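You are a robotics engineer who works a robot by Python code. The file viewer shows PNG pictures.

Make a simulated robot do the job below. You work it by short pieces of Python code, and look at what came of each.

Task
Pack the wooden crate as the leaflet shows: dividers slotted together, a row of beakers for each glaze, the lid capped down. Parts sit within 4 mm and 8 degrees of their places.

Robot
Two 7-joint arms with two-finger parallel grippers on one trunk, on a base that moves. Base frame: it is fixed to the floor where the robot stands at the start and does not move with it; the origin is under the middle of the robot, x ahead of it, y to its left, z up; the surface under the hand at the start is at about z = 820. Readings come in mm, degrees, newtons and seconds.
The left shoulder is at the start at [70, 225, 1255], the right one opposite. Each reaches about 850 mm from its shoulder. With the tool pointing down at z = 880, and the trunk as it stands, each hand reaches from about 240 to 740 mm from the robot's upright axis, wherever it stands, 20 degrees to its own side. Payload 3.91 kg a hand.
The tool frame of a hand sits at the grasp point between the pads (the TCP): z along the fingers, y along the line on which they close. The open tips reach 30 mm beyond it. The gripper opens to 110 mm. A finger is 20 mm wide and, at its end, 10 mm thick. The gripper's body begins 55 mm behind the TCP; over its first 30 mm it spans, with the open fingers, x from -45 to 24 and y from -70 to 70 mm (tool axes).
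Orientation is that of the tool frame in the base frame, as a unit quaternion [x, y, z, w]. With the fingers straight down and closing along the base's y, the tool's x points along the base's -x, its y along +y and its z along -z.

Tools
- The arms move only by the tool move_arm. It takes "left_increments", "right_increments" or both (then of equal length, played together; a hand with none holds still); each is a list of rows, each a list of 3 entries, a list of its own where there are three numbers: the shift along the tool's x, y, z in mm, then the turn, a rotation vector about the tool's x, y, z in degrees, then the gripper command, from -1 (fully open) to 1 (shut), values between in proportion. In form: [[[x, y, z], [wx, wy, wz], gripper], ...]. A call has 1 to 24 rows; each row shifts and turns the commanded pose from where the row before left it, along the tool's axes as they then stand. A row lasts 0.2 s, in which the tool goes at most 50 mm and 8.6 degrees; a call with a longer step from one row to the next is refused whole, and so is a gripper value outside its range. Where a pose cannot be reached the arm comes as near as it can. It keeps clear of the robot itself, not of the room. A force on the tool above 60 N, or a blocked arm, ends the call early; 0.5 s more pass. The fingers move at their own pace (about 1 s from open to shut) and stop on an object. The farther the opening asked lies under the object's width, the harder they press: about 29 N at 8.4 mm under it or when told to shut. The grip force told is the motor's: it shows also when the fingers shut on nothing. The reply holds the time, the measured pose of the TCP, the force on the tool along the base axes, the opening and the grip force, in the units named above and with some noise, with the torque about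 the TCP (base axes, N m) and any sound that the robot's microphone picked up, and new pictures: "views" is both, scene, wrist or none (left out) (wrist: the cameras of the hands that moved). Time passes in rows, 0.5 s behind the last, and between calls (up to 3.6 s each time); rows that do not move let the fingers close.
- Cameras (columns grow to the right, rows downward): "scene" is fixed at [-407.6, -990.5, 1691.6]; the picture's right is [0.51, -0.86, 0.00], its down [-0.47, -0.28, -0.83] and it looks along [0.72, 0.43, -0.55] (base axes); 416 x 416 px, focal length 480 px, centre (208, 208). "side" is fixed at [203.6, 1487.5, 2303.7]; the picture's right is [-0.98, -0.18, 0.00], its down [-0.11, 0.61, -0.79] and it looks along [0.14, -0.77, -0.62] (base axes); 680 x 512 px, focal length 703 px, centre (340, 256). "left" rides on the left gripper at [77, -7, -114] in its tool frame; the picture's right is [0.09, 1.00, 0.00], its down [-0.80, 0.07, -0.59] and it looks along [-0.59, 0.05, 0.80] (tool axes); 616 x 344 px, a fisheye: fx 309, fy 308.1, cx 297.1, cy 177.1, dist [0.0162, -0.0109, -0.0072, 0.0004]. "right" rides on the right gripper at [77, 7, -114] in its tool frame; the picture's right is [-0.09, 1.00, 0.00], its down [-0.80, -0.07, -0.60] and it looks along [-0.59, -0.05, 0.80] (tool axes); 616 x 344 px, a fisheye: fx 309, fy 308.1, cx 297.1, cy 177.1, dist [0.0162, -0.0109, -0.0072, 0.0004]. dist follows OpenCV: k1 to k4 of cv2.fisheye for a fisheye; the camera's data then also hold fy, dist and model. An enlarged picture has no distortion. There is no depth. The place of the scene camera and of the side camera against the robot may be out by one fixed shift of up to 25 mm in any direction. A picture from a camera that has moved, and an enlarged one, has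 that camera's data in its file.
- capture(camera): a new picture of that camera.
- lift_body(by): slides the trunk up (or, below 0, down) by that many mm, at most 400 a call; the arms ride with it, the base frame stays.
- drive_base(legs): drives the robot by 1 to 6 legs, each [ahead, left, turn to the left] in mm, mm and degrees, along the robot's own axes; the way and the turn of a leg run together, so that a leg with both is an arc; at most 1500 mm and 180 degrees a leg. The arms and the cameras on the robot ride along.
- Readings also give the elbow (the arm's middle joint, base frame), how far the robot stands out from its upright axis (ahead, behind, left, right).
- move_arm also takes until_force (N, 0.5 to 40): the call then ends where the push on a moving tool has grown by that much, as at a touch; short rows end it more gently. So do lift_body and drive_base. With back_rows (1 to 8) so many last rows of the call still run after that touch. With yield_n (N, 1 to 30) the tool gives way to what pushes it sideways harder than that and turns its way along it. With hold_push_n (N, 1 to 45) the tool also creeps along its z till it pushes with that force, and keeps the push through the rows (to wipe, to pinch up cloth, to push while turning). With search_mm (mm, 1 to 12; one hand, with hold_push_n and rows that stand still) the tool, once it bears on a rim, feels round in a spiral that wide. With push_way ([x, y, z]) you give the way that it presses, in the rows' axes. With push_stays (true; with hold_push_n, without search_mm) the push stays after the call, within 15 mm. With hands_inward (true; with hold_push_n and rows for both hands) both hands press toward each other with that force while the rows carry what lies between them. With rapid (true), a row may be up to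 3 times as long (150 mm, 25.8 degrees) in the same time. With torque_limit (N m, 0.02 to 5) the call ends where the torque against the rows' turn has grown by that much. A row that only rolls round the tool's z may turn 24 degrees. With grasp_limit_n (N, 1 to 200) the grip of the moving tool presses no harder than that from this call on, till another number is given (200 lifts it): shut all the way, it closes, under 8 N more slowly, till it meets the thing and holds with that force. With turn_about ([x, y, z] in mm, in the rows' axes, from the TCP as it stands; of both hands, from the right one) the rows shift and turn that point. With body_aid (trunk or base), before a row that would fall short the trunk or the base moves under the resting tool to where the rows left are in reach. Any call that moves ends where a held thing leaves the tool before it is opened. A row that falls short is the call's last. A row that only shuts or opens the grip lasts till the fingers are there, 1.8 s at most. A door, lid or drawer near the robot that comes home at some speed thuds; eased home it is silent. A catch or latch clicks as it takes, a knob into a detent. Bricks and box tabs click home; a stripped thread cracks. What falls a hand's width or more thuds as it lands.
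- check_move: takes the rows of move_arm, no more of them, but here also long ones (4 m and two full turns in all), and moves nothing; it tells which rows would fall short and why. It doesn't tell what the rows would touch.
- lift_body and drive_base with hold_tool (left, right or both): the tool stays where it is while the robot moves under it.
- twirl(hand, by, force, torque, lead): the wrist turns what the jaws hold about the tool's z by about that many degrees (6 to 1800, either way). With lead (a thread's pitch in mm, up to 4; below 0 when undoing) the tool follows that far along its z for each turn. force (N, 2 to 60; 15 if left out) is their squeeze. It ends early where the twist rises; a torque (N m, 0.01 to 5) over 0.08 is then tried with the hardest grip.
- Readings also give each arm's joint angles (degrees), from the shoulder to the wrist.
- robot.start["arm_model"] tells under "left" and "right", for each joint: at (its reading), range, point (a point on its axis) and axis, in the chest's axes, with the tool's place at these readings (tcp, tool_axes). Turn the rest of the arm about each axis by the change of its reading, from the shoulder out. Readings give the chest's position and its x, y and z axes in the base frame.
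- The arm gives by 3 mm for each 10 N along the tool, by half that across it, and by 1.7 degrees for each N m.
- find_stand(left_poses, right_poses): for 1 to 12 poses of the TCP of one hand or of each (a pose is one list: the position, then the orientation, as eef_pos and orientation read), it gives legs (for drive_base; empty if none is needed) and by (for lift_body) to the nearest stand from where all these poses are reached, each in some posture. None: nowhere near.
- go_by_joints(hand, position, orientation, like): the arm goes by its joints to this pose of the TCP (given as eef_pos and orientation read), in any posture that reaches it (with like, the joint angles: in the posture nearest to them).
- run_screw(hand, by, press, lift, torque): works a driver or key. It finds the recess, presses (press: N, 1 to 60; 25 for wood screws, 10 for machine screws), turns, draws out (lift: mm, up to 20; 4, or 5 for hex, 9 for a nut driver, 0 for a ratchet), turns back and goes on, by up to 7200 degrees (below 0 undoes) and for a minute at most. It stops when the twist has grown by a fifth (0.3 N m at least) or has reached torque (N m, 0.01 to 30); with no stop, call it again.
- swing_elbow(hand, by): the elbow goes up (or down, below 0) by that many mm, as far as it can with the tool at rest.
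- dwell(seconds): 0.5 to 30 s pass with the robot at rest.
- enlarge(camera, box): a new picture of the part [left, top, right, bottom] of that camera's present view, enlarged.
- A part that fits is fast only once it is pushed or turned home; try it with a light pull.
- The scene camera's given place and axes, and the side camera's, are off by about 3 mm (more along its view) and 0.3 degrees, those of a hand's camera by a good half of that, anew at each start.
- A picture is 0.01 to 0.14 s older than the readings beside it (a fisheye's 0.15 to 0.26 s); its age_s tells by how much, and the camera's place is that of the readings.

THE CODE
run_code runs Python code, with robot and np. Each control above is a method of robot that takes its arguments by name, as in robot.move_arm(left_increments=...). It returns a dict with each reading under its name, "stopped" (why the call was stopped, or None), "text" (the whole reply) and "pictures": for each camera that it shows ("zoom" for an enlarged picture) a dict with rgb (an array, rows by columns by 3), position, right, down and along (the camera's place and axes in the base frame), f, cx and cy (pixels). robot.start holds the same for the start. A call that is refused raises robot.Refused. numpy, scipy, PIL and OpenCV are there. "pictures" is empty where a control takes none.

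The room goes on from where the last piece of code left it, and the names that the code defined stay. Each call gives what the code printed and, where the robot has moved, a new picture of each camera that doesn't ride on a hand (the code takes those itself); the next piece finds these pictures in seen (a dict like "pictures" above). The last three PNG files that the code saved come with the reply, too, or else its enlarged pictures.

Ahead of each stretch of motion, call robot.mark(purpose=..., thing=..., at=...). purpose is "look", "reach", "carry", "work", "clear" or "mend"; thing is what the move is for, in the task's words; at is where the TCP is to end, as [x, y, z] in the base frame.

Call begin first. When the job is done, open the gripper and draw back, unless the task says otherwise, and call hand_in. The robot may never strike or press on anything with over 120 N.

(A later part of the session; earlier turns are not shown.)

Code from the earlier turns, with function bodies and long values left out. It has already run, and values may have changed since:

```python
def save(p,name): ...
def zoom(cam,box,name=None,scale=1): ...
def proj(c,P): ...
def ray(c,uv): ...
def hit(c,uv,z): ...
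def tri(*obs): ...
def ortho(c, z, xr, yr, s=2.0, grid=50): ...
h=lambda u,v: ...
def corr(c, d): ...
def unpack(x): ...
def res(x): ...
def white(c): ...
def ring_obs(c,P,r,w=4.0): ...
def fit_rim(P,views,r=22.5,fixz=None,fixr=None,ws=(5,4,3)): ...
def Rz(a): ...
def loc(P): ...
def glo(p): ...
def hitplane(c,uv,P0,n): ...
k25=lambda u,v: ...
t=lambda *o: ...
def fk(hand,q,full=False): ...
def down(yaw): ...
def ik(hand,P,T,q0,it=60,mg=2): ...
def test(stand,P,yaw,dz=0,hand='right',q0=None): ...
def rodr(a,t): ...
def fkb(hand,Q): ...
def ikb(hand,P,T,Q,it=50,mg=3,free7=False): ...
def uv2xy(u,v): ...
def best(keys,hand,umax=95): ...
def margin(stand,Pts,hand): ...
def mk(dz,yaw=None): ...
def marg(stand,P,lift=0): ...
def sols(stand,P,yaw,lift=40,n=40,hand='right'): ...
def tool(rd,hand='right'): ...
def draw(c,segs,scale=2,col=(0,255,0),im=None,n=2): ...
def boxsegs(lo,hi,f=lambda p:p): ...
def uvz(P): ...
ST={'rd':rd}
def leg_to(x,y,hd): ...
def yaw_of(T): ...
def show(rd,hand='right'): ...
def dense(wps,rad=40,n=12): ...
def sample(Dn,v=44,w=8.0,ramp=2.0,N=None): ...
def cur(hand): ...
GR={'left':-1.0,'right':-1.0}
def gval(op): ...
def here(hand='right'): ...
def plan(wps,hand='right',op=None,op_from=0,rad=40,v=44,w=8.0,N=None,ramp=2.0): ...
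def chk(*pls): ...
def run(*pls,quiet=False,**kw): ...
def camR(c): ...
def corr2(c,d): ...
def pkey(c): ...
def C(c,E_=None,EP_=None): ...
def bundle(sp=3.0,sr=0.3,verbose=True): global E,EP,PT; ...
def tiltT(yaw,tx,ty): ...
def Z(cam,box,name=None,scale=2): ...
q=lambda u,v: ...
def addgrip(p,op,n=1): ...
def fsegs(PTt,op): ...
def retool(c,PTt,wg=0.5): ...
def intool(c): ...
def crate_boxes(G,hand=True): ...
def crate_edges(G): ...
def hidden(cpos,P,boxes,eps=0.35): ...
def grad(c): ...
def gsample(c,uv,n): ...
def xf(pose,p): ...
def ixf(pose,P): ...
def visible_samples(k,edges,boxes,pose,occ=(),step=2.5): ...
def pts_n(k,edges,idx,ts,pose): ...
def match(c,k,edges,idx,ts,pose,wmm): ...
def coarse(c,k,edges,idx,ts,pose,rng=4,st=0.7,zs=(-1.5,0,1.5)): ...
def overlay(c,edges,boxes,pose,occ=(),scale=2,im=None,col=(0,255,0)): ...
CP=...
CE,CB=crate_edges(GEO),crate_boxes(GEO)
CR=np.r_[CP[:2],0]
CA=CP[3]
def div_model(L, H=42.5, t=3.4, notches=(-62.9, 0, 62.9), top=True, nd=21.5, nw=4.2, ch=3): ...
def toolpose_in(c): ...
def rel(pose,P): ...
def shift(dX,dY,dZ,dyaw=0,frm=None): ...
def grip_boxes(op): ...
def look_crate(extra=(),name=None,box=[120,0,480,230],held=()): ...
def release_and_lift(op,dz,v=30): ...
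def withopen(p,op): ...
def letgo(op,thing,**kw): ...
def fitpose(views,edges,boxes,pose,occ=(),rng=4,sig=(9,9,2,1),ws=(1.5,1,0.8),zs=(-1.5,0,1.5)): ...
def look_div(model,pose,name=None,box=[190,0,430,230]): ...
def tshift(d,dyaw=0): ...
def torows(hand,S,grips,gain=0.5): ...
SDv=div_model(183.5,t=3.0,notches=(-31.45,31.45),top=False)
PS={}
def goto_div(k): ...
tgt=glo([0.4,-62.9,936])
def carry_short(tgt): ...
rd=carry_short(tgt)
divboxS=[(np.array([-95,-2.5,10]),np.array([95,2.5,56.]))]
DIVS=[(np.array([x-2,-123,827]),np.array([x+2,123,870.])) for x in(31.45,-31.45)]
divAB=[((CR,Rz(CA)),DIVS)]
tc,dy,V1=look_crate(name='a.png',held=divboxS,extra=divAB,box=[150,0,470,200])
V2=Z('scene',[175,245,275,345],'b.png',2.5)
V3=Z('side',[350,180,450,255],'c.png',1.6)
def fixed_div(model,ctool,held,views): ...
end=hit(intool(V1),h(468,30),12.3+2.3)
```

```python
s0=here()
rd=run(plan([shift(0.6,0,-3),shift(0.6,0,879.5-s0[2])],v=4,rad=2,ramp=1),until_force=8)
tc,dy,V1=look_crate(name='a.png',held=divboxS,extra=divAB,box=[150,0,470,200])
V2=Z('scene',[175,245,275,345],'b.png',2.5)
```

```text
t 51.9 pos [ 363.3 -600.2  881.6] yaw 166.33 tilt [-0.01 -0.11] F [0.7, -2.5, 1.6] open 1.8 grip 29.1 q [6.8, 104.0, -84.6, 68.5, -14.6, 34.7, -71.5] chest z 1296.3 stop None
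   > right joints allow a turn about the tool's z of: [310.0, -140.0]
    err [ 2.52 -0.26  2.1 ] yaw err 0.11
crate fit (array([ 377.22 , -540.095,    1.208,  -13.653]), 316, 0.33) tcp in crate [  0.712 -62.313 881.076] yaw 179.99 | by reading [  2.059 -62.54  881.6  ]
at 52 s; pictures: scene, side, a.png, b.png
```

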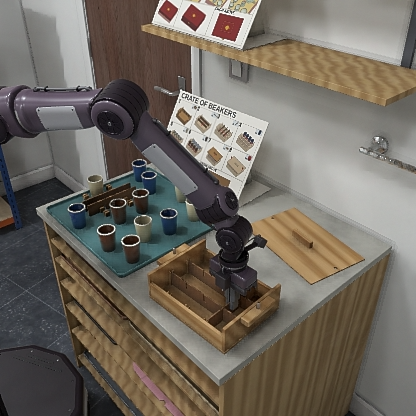

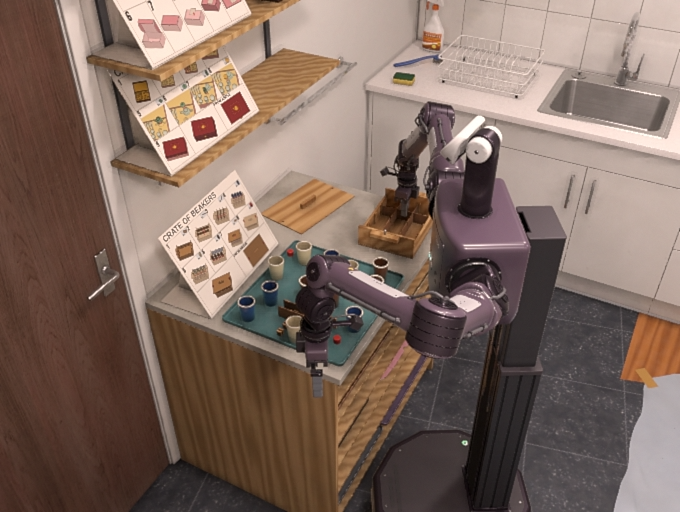

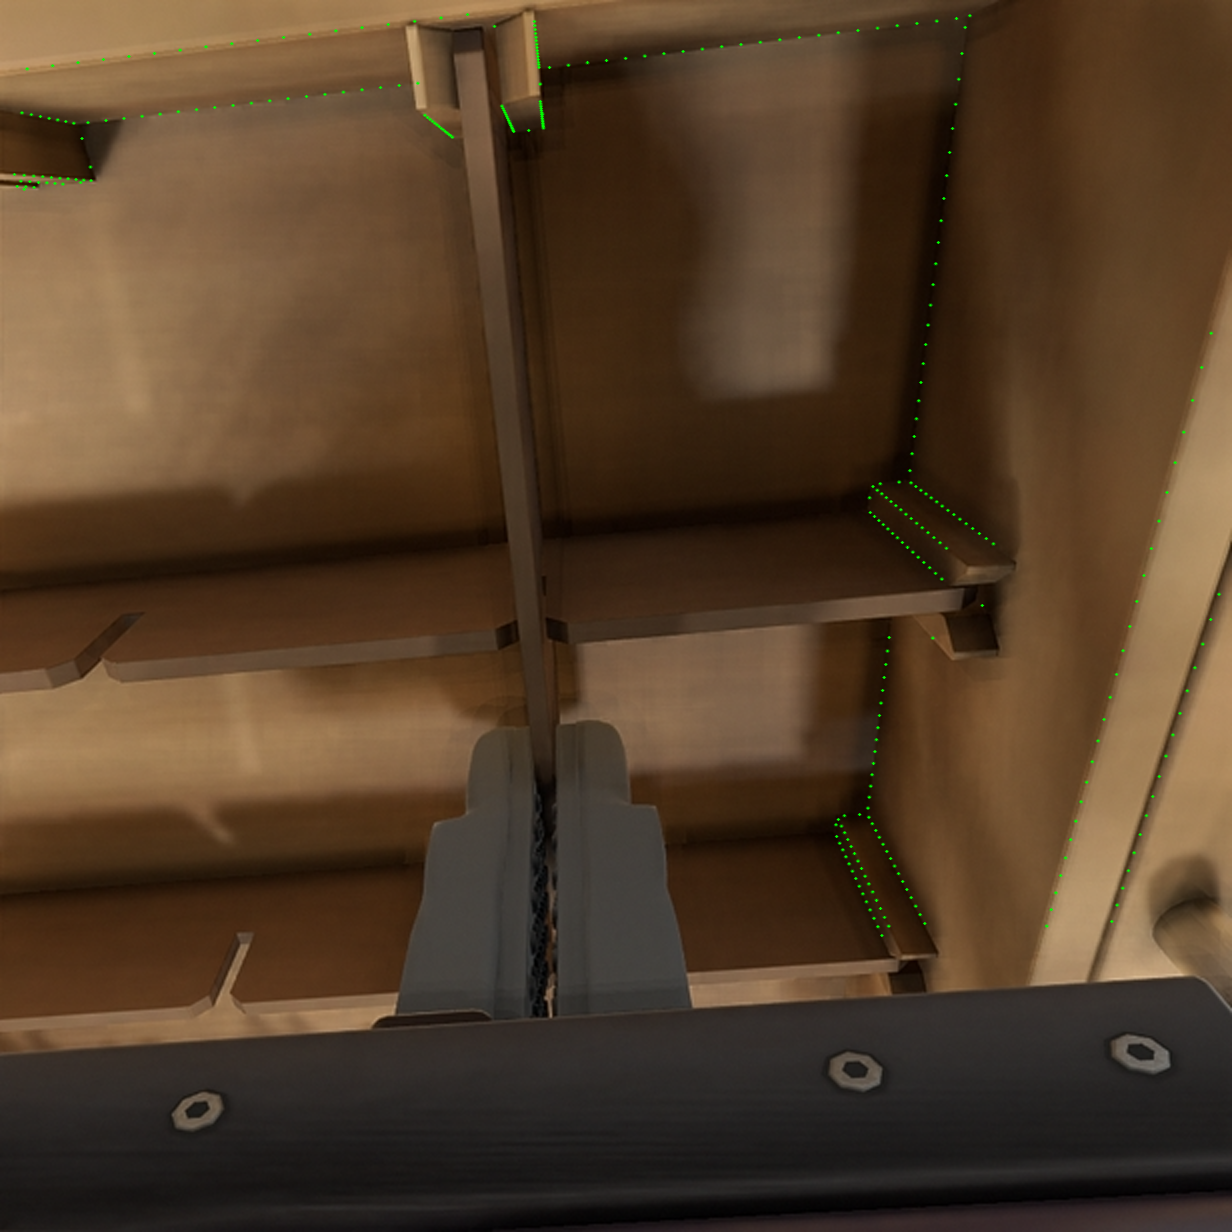

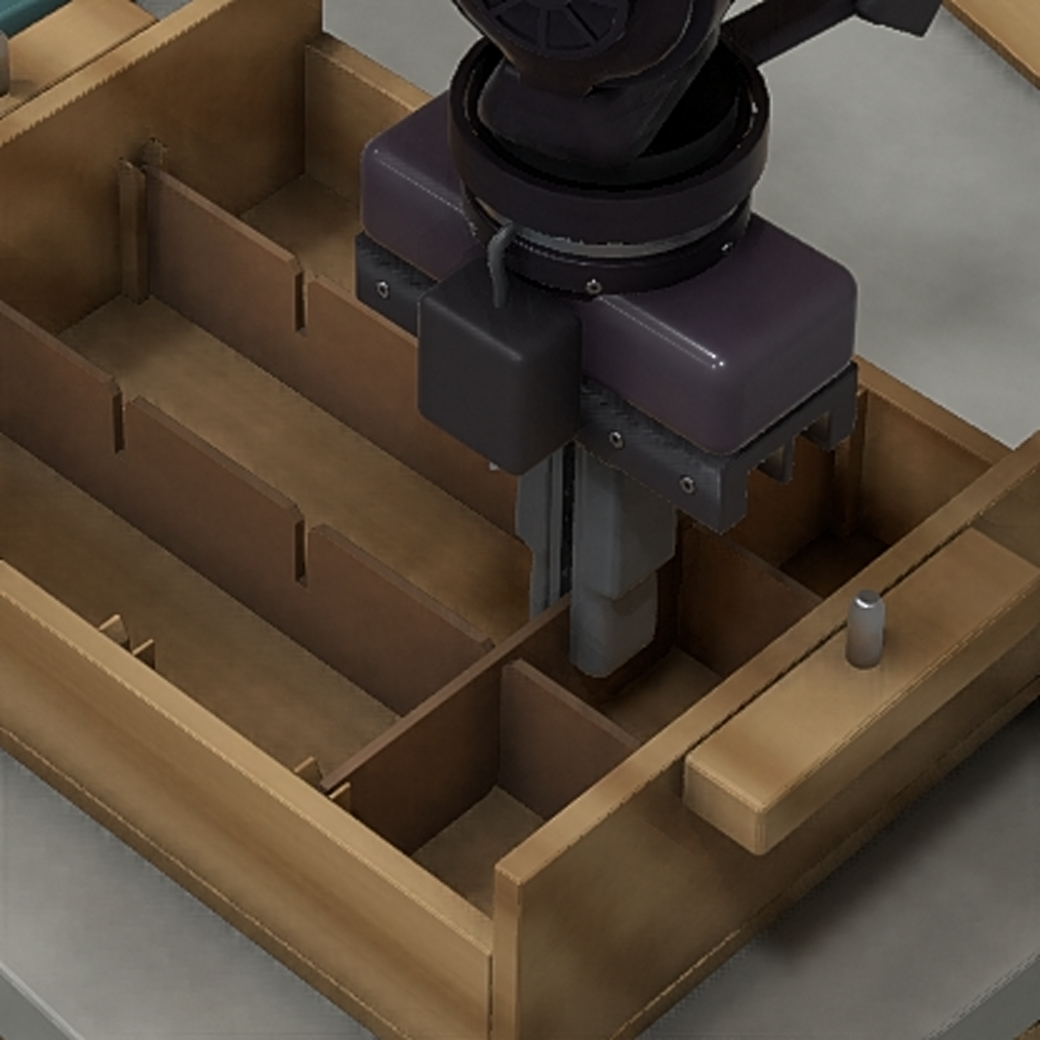

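```python
letgo(16,'cross divider')
rd=ST['rd']; CH=np.array(rd['chest position']); CHA=np.array(rd['chest axes']); print(CH,CHA,rd['robot x, y, heading'])
def chestT(rd):
    A=np.array(rd['chest axes']); hd=rd['robot x, y, heading'][2]
    A=A if abs(np.degrees(np.arctan2(A[1,0],A[0,0]))-hd)<3 else A.T
    return np.array(rd['chest position']),A
cp_,cR=chestT(rd); p_,T_=fk('right',rd['right_joint angles']); print(cp_+cR@p_,rd['right_eef_pos'])
def solve(P,yaw,q0):
    cp_,cR=chestT(ST['rd']); return ik('right',cR.T@(np.array(P,float)-cp_),cR.T@down(yaw),q0)
s0=here(); g2=PS['s2'][:3]+2*Rz(-17.6)[:,0]
qa,e=solve([*s0[:2],985],s0[3],rd['right_joint angles']); print(qa,e)
for like in ([92,38,-125,94,-57,0,-5],[80,38,-110,94,-65,0,-5]):
    qb,e=solve([*g2[:2],975],162.4,like); print(qb,e)
    for t_ in np.linspace(0,1,7):
        p_,T_=fk('right',qa+(qb-qa)*t_); print('   ',(cp_+cR@p_).round(),np.degrees(np.arccos(-(cR@T_)[2,2])).round(1))
```

```text
t 53.7 pos [ 362.9 -598.5  881.6] yaw 166.33 tilt [-0.11  0.01] F [-1.0, 0.2, -0.4] open 16.0 grip 0.0 q [6.7, 104.1, -84.5, 68.7, -14.7, 34.7, -71.6] chest z 1296.3 stop None
   > right joints allow a turn about the tool's z of: [300.0, -140.0]
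[ 102.3  106.7 1296.3] [[ 0.979  0.205 -0.002]
 [-0.205  0.979  0.002]
 [ 0.003 -0.001  1.   ]] [97.9, 107.3, 12.1]
[ 358.74  -597.916  883.55 ] [362.9, -598.5, 881.6]
[  6.61  119.114 -81.409  77.986 -18.743  40.359 -72.579] 0.0030889527206019013
[ 106.195   47.993 -122.577  105.774  -67.604    5.031   -4.875] 0.0019504083608562167
code48:16: RuntimeWarning: invalid value encountered in arccos
  p_,T_=fk('right',qa+(qb-qa)*t_); print('   ',(cp_+cR@p_).round(),np.degrees(np.arccos(-(cR@T_)[2,2])).round(1))
    [ 363. -598.  985.] nan
    [ 379. -491.  879.] 12.0
    [ 427. -357.  822.] 22.2
    [ 481. -226.  817.] 27.6
    [ 525. -122.  852.] 26.1
    [559. -58. 906.] 16.7
    [593. -33. 975.] nan
[  95.229   51.211 -107.826  104.318  -75.926   -0.127   -7.974] 0.0038319184872387807
    [ 363. -598.  985.] nan
    [ 382. -499.  886.] 10.3
    [ 428. -376.  830.] 19.1
    [ 480. -252.  822.] 24.0
    [ 525. -148.  852.] 22.9
    [561. -75. 906.] 14.8
    [593. -33. 975.] nan
at 54 s; pictures: scene, side
```

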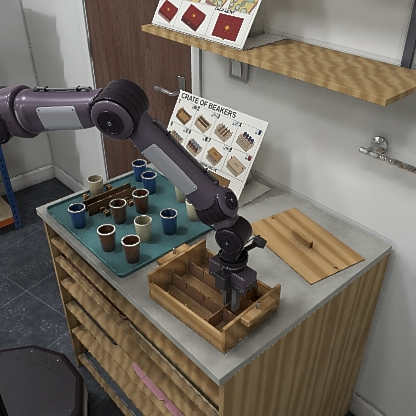

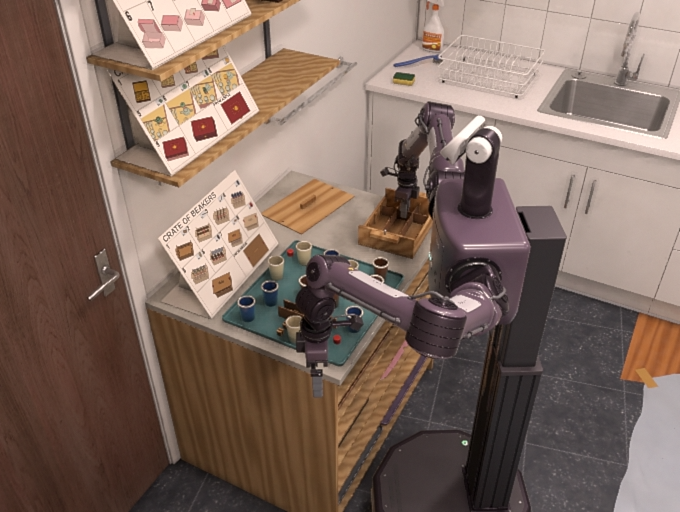

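```python
def swivel(q,step,n):
    out=[np.array(q,float)]; P,T=fk('right',q); prev=None
    for i in range(n):
        p,Tt,ps,ax=fk('right',out[-1],True); J=np.vstack([np.cross(ax,p-ps).T,200*ax.T]); nv=np.linalg.svd(J)[2][-1]
        if prev is None: nv*=np.sign(nv[4])*-1
        else: nv*=np.sign(nv@prev)
        prev=nv; q2,e=ik('right',P,T,out[-1]+nv*step); out.append(q2)
    return out
for z in (960,):
    qa,e=solve([*s0[:2],z],s0[3],rd['right_joint angles'])
    for q_ in swivel(qa,12,12): print(q_.round(),(cp_+cR@fk('right',q_,True)[2][3]).round())
```

```text
[  7. 116. -82.  76. -18.  39. -72.] [ 259. -373. 1408.]
[ 14. 115. -84.  75. -25.  37. -78.] [ 246. -378. 1402.]
[ 22. 114. -85.  74. -33.  36. -83.] [ 233. -382. 1394.]
[ 30. 113. -88.  73. -39.  34. -88.] [ 222. -385. 1385.]
[ 38. 113. -90.  72. -46.  31. -93.] [ 211. -388. 1374.]
[ 46. 112. -93.  70. -52.  28. -97.] [ 202. -391. 1362.]
[  55.  112.  -96.   69.  -57.   25. -101.] [ 194. -393. 1349.]
[  64.  112.  -99.   67.  -62.   21. -105.] [ 186. -395. 1336.]
[  73.  112. -101.   65.  -67.   17. -109.] [ 180. -396. 1321.]
[  81.  113. -104.   64.  -72.   12. -112.] [ 175. -396. 1306.]
[  90.  113. -106.   62.  -76.    7. -115.] [ 171. -396. 1290.]
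[  99.  114. -108.   60.  -80.    1. -118.] [ 168. -395. 1274.]
[ 103.  115. -108.   59.  -82.   -2. -119.] [ 168. -394. 1265.]
at 54 s; pictures: none, as the robot has not moved
```

```python
def simpath(q,wps,start,rad=35):
    S=sample(dense([start]+[list(x) for x in wps],rad),15,3,1); out=[]
    for s in S:
        q,e=solve(s[:3],s[3],q); out.append(np.r_[q,e])
    return np.array(out)
# check against the real move to s1
st_=np.array([352.5,-502.4,883.2,76]); g=PS['s1']
o=simpath([16.7,113.5,-88.6,93.4,-19.0,19.4,19.7],[(352,-502,970,76),(467,-283,985,119),(582,-64,970,162.5),(582,-64,915,162.5)],st_); print('sim',o[-1].round(),'real -61.5,142,25.4,109,-40,7.6')
sw=swivel(qa,12,12); tg3=glo([0,0,882])
for i in(4,6,8,9):
    o=simpath(sw[i],[(*(s0[:2]*.5+g2[:2]*.5),985,164),(*g2[:2],970,162.4),(*g2[:2],878,162.4)],np.r_[s0[:2],960,166])
    o2=simpath(o[-1,:7],[(*g2[:2],990,162.4),(*tg3[:2],990,166),(*tg3,166)],np.r_[g2[:2],878,162.4])
    print(sw[i].round(),'->',o[-1].round(),'minJ5',o[:,4].min().round(),'maxerr',o[:,7].max().round(),'-> back',o2[-1].round(),o2[:,4].min().round(),o2[:,7].max().round())
```

```text
sim [-64. 142.  27. 107. -41.   8.   0.   0.] real -61.5,142,25.4,109,-40,7.6
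[ 38. 113. -90.  72. -46.  31. -93.] -> [ 75.  49. -99.  95. -70. -11. -16.   0.] minJ5 -82.0 maxerr 0.0 -> back [  77.  111. -116.   77.  -53.   12.  -95.    0.] -82.0 0.0
[  55.  112.  -96.   69.  -57.   25. -101.] -> [ 75.  49. -99.  95. -70. -11. -16.   0.] minJ5 -82.0 maxerr 0.0 -> back [  77.  111. -116.   77.  -53.   12.  -95.    0.] -82.0 0.0
[  73.  112. -101.   65.  -67.   17. -109.] -> [ 75.  49. -99.  95. -70. -11. -16.   0.] minJ5 -82.0 maxerr 0.0 -> back [  77.  111. -116.   77.  -53.   12.  -95.    0.] -82.0 0.0
[  81.  113. -104.   64.  -72.   12. -112.] -> [  79.   48. -104.   95.  -68.   -9.  -15.    0.] minJ5 -81.0 maxerr 0.0 -> back [  77.  111. -116.   77.  -53.   12.  -95.    0.] -82.0 0.0
at 54 s; pictures: none, as the robot has not moved
```

```python
s0=here(); robot.mark(purpose='clear',thing='cross divider',at=[float(s0[0]),float(s0[1]),965])
rd=run(plan([(s0[0],s0[1],965,s0[3])],v=35)); print(rd['right_elbow'])
robot.mark(purpose='reach',thing='cross divider',at=[float(g2[0]),float(g2[1]),878])
rd=ST['rd']=robot.swing_elbow(hand='right',by=float(1312-rd['right_elbow'][2])); show(rd); print(rd['right_elbow'])
s0=here()
p=plan([(*(s0[:2]*.6+g2[:2]*.4),978,164.5),(g2[0],g2[1],965,162.4),(g2[0],g2[1],878,162.4)],rad=35); chk(p)
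```

```text
t 55.1 pos [ 363.6 -599.5  964.6] yaw 166.33 tilt [-0.11  0.01] F [0.3, -0.4, 1.2] open 16.0 grip 0.1 q [6.6, 116.9, -82.7, 77.2, -16.9, 39.0, -71.9] chest z 1296.2 stop None
   > right joints allow a turn about the tool's z of: [290.0, -150.0]
    err [ 0.7 -1.  -0.4] yaw err 0.00
[259.4, -370.8, 1413.4]
t 57.4 pos [ 363.3 -599.5  964.7] yaw 166.33 tilt [-0.11  0.01] F [0.0, 0.8, -0.1] open 16.0 grip 0.1 q [76.1, 113.7, -100.7, 65.5, -70.7, 14.6, -110.7] chest z 1294.2 stop None
[172.0, -391.6, 1315.1]
18 rows; every row is in reach
at 57 s; pictures: scene, side
```

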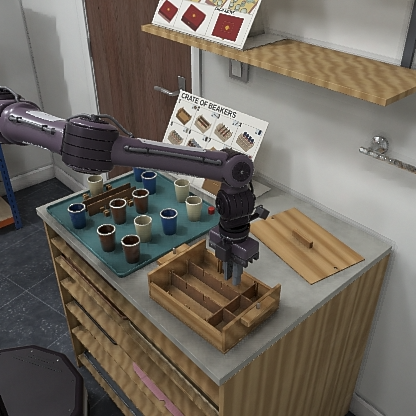

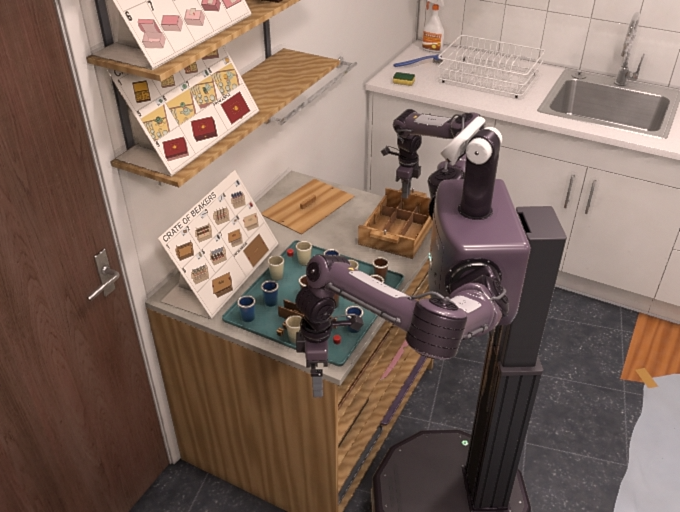

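```python
p=plan([(*(s0[:2]*.6+g2[:2]*.4),978,164.5),(g2[0],g2[1],965,162.4),(g2[0],g2[1],908,162.4)],rad=35)
rd=run(p)
ct,dy,HS=look_div(SDv,PS['s2']+[2,-0.6,0,0],'a.png',box=[150,0,470,200])
```

```text
t 61.9 pos [591.9 -31.4 909.2] yaw 162.51 tilt [-0.08  0.24] F [0.7, -1.5, -0.1] open 16.0 grip 0.0 q [85.9, 50.1, -107.8, 100.5, -69.5, -6.3, -11.1] chest z 1296.2 stop None
   > right joints allow a turn about the tool's z of: [190.0, -170.0]
    err [-0.9   1.43  1.2 ] yaw err 0.11
divider fit (array([ 591.41 ,  -33.209,  866.4  , -107.632]), 184, 0.29) centre in tool [-0.618  1.816 43.208] yaw off -0.14
at 62 s; pictures: scene, side, a.png
```

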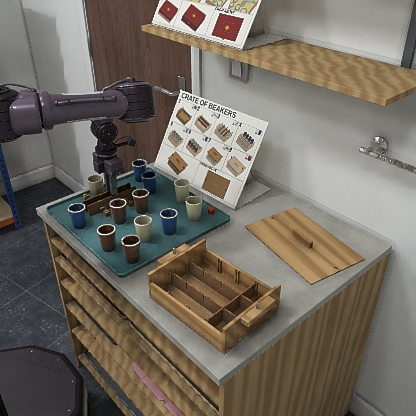

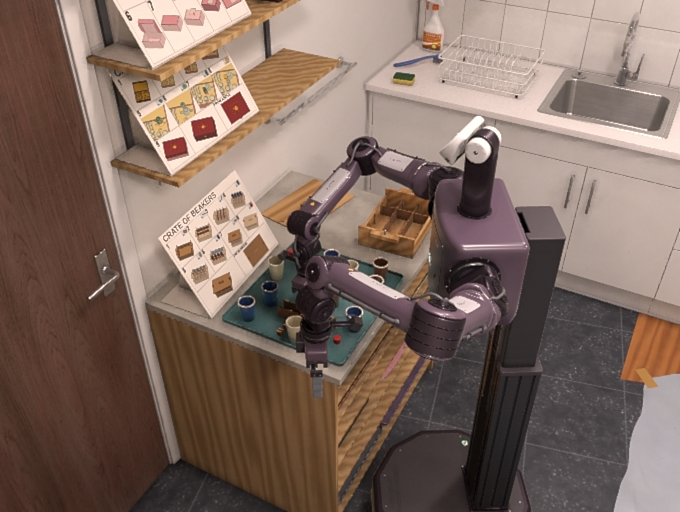

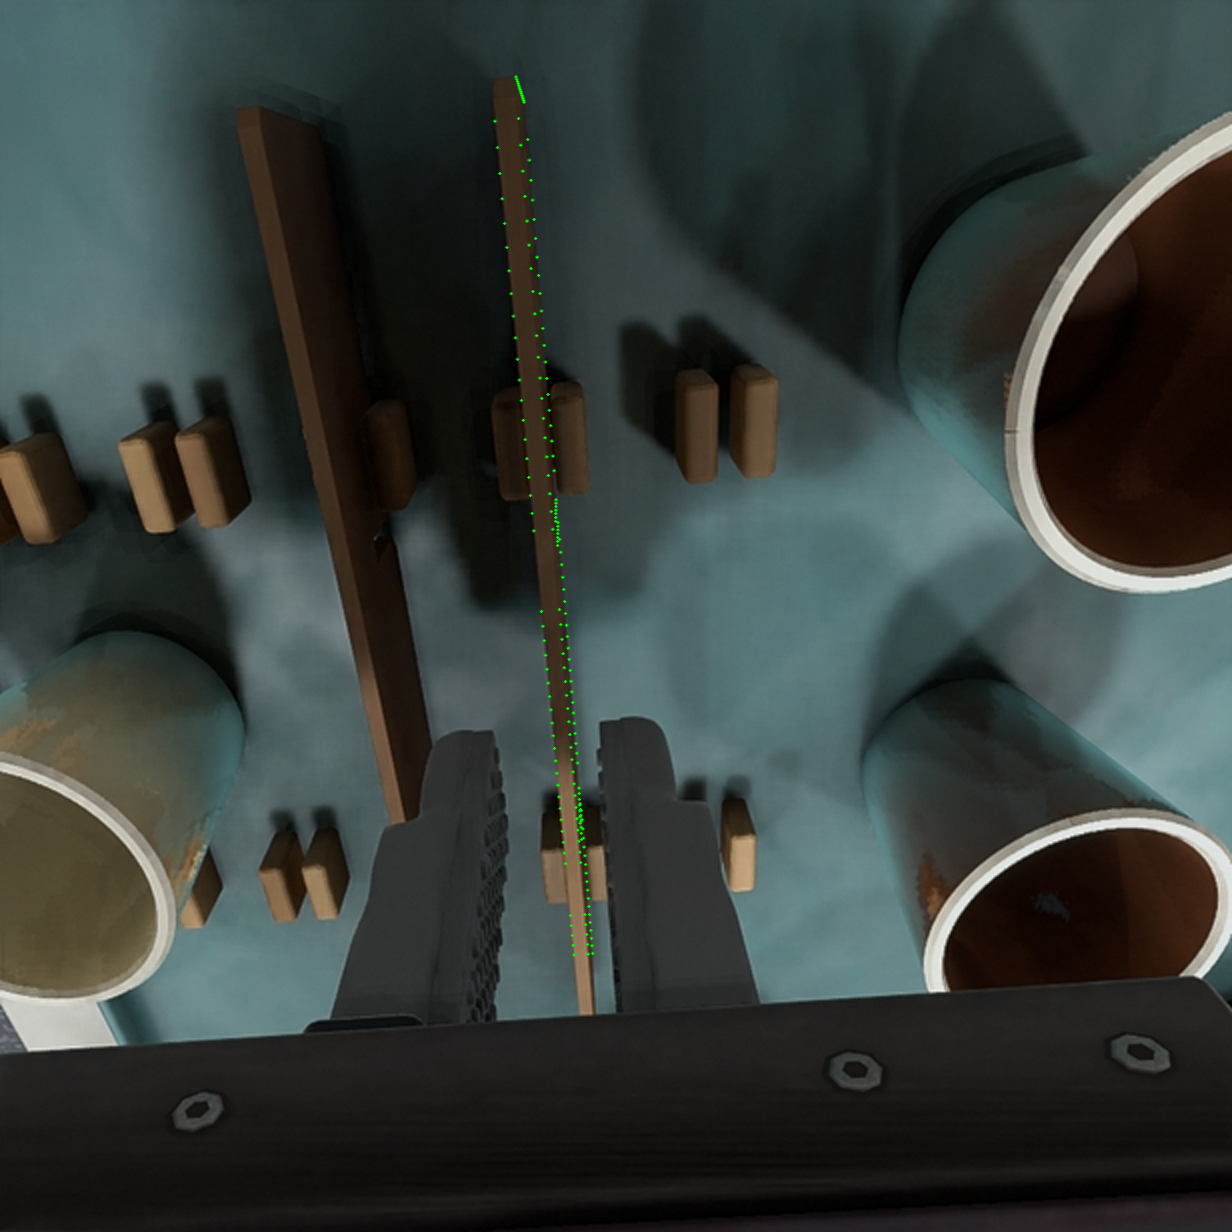

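```python
def add_short(Y): DIVS.append((np.array([-92,Y-2,827.]),np.array([92,Y+2,870.])))
add_short(-62.9)
def update_crate(occ=(),name=None):
    global CP,CR,CA,divAB
    a=Z('scene',[140,230,290,365]); b=Z('side',[350,180,450,260]); TV=tool(ST['rd'])
    oc=[(TV,grip_boxes(ST['rd']['right_opening'])),((CR,Rz(CA)),DIVS)]+list(occ)
    r_=fitpose([a,b],CE,CB,CP,oc,rng=0,sig=(2,2,.1,.3),ws=(2,1.2,0.8)); CP=r_[0].copy(); CP[2]=0; CR=np.r_[CP[:2],0]; CA=CP[3]; divAB=[((CR,Rz(CA)),DIVS)]
    if name: save(overlay(a,CE,CB,r_[0],oc,2.5),name)
    print('crate',r_)
update_crate()
def grip_short(ct,dy):
    rd=run(addgrip(plan([tshift([0,ct[1],10],dy*.7),tshift([0,ct[1],ct[2]-12],dy*.7)],v=14,rad=6),0)); assert 0.5<rd['right_opening']<4; return rd
rd=grip_short(ct,dy)
print(rd['right_force'],rd['right_ft_torque'])
assert np.hypot(*rd['right_force'][:2])<5
def carry_short(tgt):
    g_=here()
    p=plan([(g_[0],g_[1],990,g_[3]),(*(g_[:2]*.4+tgt[:2]*.6),1000,g_[3]+2),(*tgt[:2],985,CA+180),(*tgt,CA+180)],rad=30,ramp=3)
    r=chk(p); assert 'every row' in r['text']
    robot.mark(purpose='carry',thing='cross divider',at=[float(tgt[0]),float(tgt[1]),882]); return run(p)
rd=carry_short(glo([0.5,0,937]))
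tc,dy,V1=look_crate(name='a.png',held=divboxS,extra=divAB,box=[150,0,470,200])
V2=Z('scene',[160,235,260,335],'b.png',2.5); V3=Z('side',[350,180,450,255])
o,dy2=fixed_div(SDv,[-0.6,0,12.3],divboxS,[V2,V3])
```

```text
crate (array([ 376.743, -538.421,    0.016,  -13.772]), 3004, 0.35)
t 63.9 pos [590.8 -32.5 878.6] yaw 162.39 tilt [0.05 0.34] F [0.7, 3.0, 0.6] open 1.9 grip 28.7 q [82.4, 49.0, -108.9, 97.6, -65.8, -8.2, -12.7] chest z 1296.3 stop None
   > right joints allow a turn about the tool's z of: [190.0, -170.0]
    err [-0.55  0.63  0.61] yaw err -0.02
[0.7, 3.0, 0.6] [0.13, -0.01, 0.01]
19 rows; every row is in reach
t 69.1 pos [ 376.7 -539.6  937.9] yaw 166.11 tilt [-0.13 -0.1 ] F [0.1, -0.1, -0.7] open 1.9 grip 28.7 q [52.9, 116.3, -95.5, 85.1, -51.5, 18.4, -89.8] chest z 1294.5 stop None
   > right joints allow a turn about the tool's z of: [280.0, -150.0]
    err [-0.53 -1.06  0.9 ] yaw err -0.12
crate fit (array([ 377.615, -538.181,    0.453,  -13.782]), 599, 0.38) tcp in crate [ -0.896  -1.276 937.606] yaw 179.89 | by reading [  0.239  -1.155 937.9  ]
fixed cams: crate [ 376.475 -538.783    0.187  -13.763] divider in crate [ -1.536  -0.05  926.028] yaw -0.02
at 69 s; pictures: scene, side, a.png, b.png
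```

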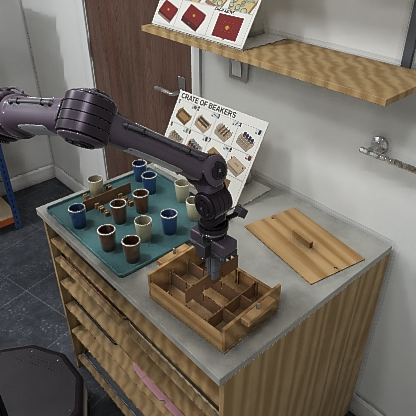

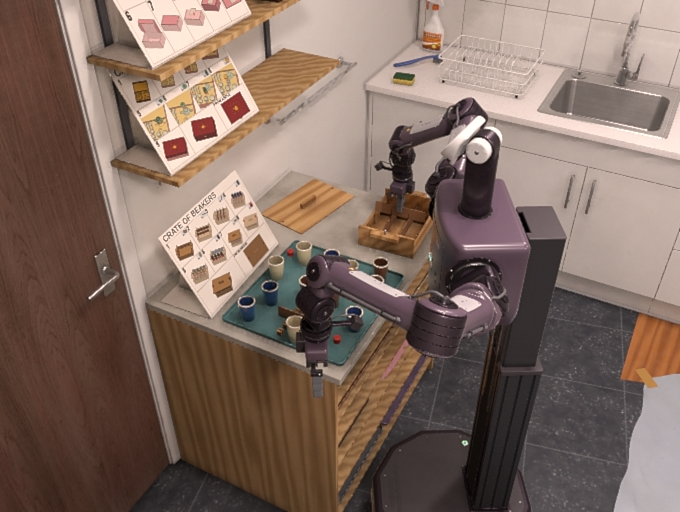

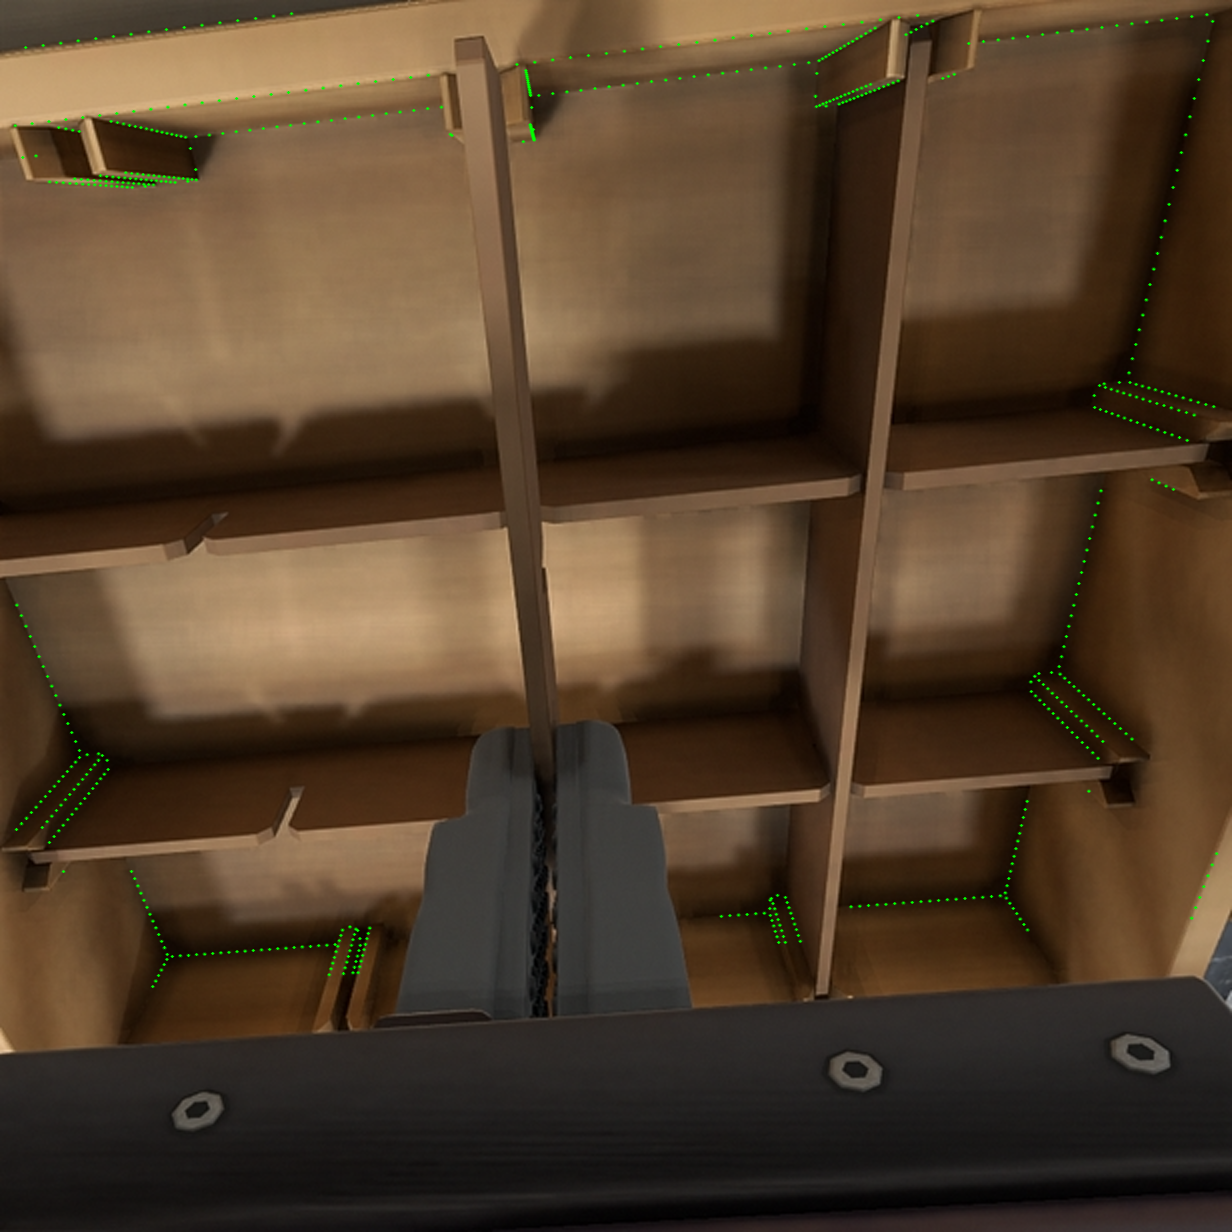

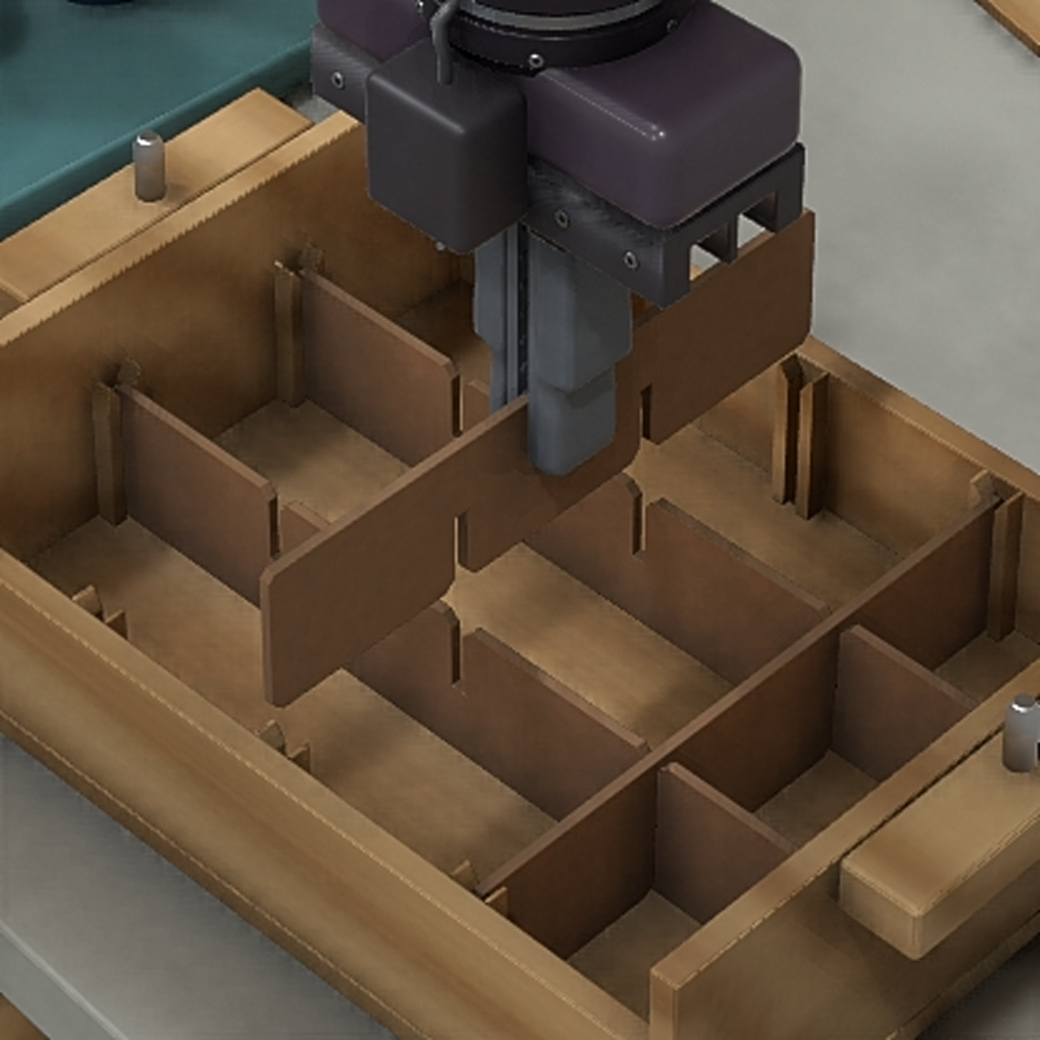

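```python
s0=here()
rd=run(plan([shift(1.2,0.5,-4,0.05),shift(1.2,0.5,879.5-s0[2],0.05)],v=4,rad=2,ramp=1),until_force=8)
tc,dy,V1=look_crate(name='a.png',held=divboxS,extra=divAB,box=[150,0,470,200])
V2=Z('scene',[160,235,260,335],'b.png',2.5)
```

```text
t 72.7 pos [ 377.8 -540.5  881.8] yaw 165.99 tilt [ 0.09 -0.24] F [-0.4, 0.3, 6.5] open 1.9 grip 28.6 q [53.1, 109.1, -104.8, 80.1, -41.3, 18.8, -86.4] chest z 1294.9 stop None
   > right joints allow a turn about the tool's z of: [290.0, -100.0]
    err [-0.18 -1.1   2.3 ] yaw err -0.16
crate fit (array([ 377.568, -540.292,   -0.037,  -13.904]), 216, 0.38) tcp in crate [  0.174  -0.248 881.38 ] yaw 179.90 | by reading [  1.521  -1.767 881.8  ]
at 73 s; pictures: scene, side, a.png, b.png
```

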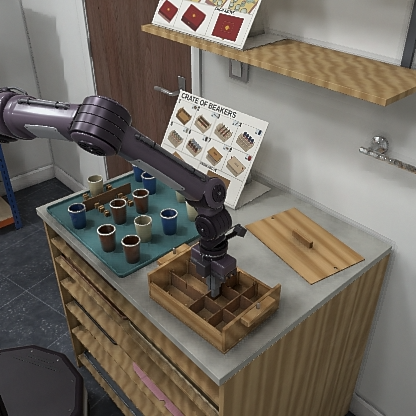

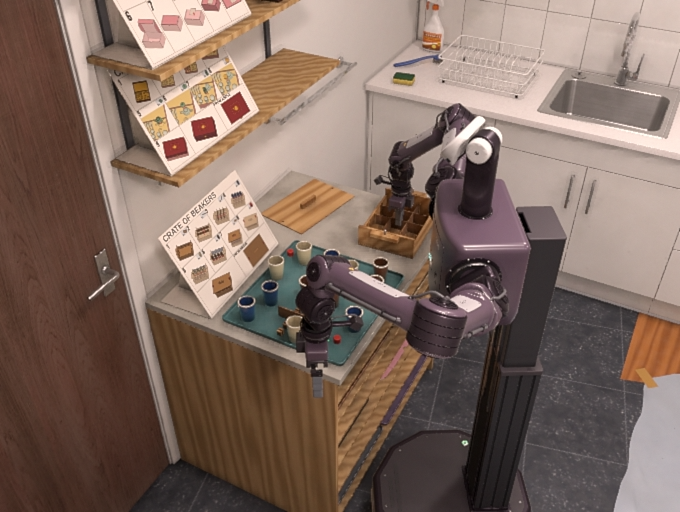

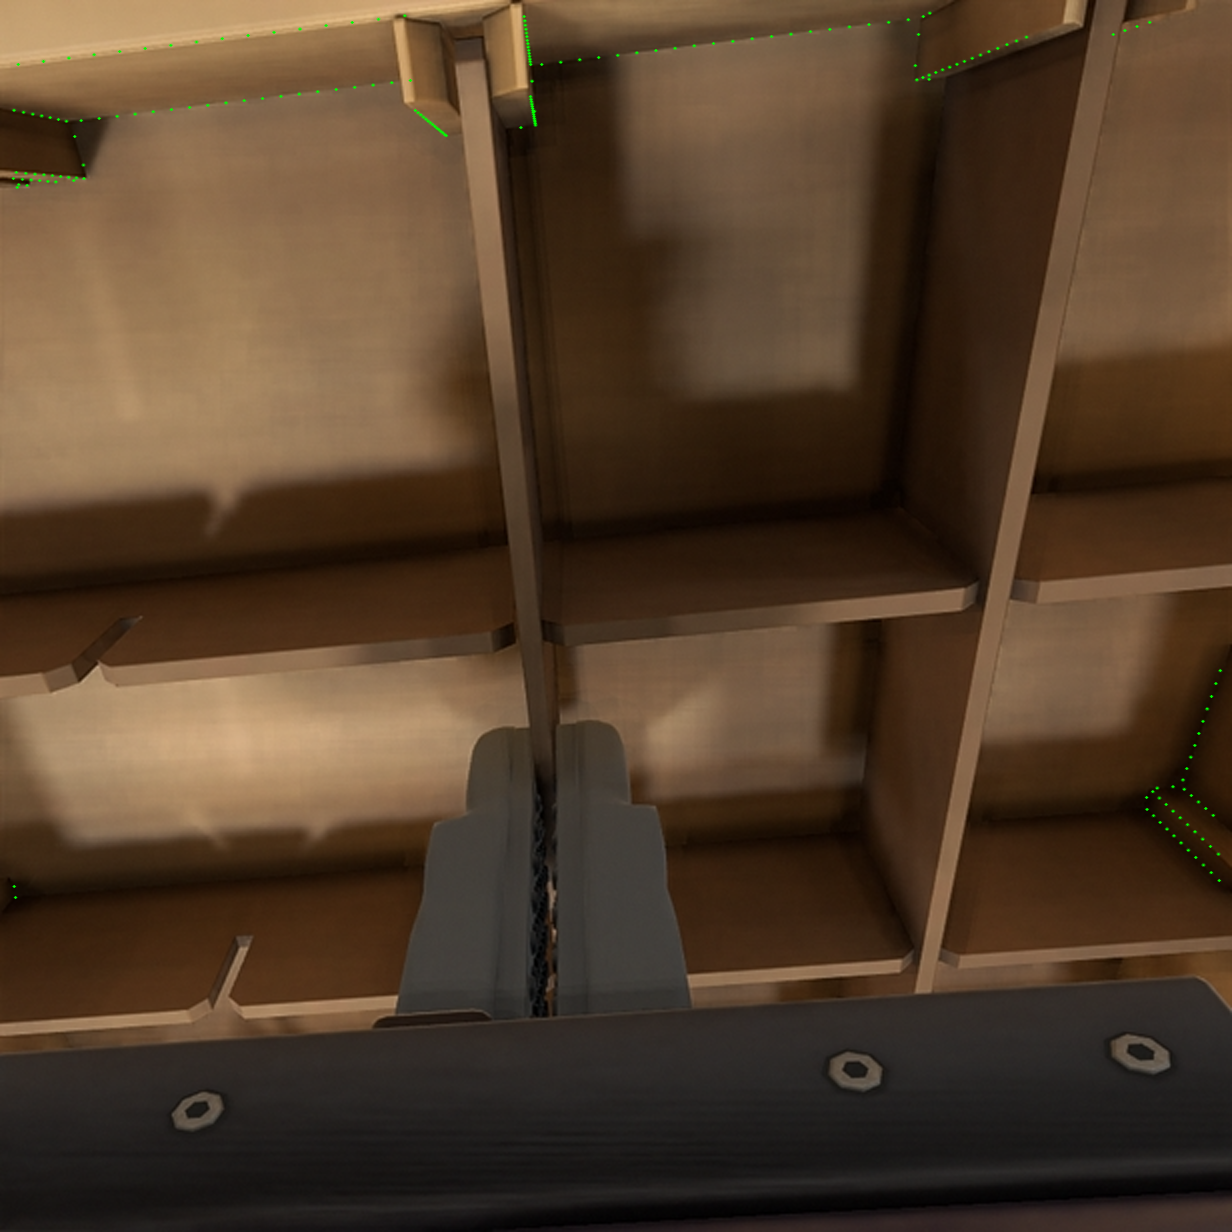

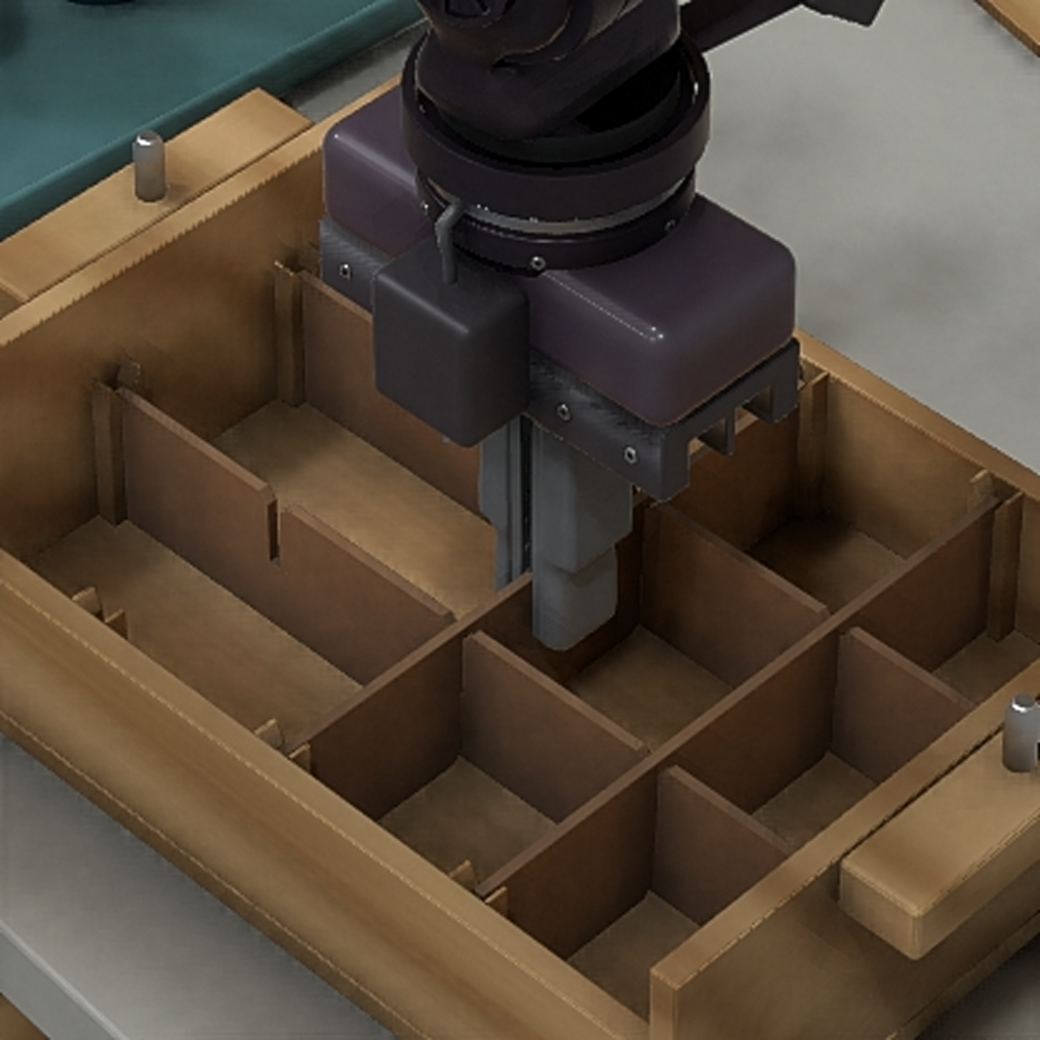

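```python
add_short(0)
letgo(16,'cross divider')
g3=PS['s3'][:3]+1.5*Rz(-17.6)[:,0]; s0=here()
p=plan([(s0[0],s0[1],965,s0[3]),(*(s0[:2]*.6+g3[:2]*.4),978,164.5),(g3[0],g3[1],968,162.4),(g3[0],g3[1],908,162.4)],rad=35)
r=chk(p); assert 'every row' in r['text']
robot.mark(purpose='reach',thing='cross divider',at=[float(g3[0]),float(g3[1]),878])
rd=run(p)
ct,dy,HS=look_div(SDv,PS['s3']+[1,-0.3,0,0],'a.png',box=[150,0,470,200])
update_crate()
```

```text
t 73.9 pos [ 378.  -540.9  881.8] yaw 166.33 tilt [ 0. -0.] F [1.1, -0.3, 0.0] open 15.9 grip 0.1 q [53.0, 109.2, -104.6, 80.1, -41.5, 18.9, -86.5] chest z 1294.9 stop None
   > right joints allow a turn about the tool's z of: [290.0, -100.0]
18 rows; every row is in reach
t 78.4 pos [601.4  -1.  904.2] yaw 162.17 tilt [ 0.1  -0.13] F [-0.5, 0.6, -0.1] open 15.9 grip 0.0 q [87.2, 43.2, -110.2, 96.5, -68.2, -4.7, -7.6] chest z 1296.4 stop None
   > right joints allow a turn about the tool's z of: [180.0, -180.0]
    err [-0.66  0.46 -3.8 ] yaw err -0.23
divider fit (array([ 601.713,   -2.376,  866.4  , -107.679]), 183, 0.39) centre in tool [-0.244  1.423 38.359] yaw off 0.15
crate (array([ 376.744, -538.438,    0.04 ,  -13.767]), 2930, 0.36)
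at 78 s; pictures: scene, side, a.png
```

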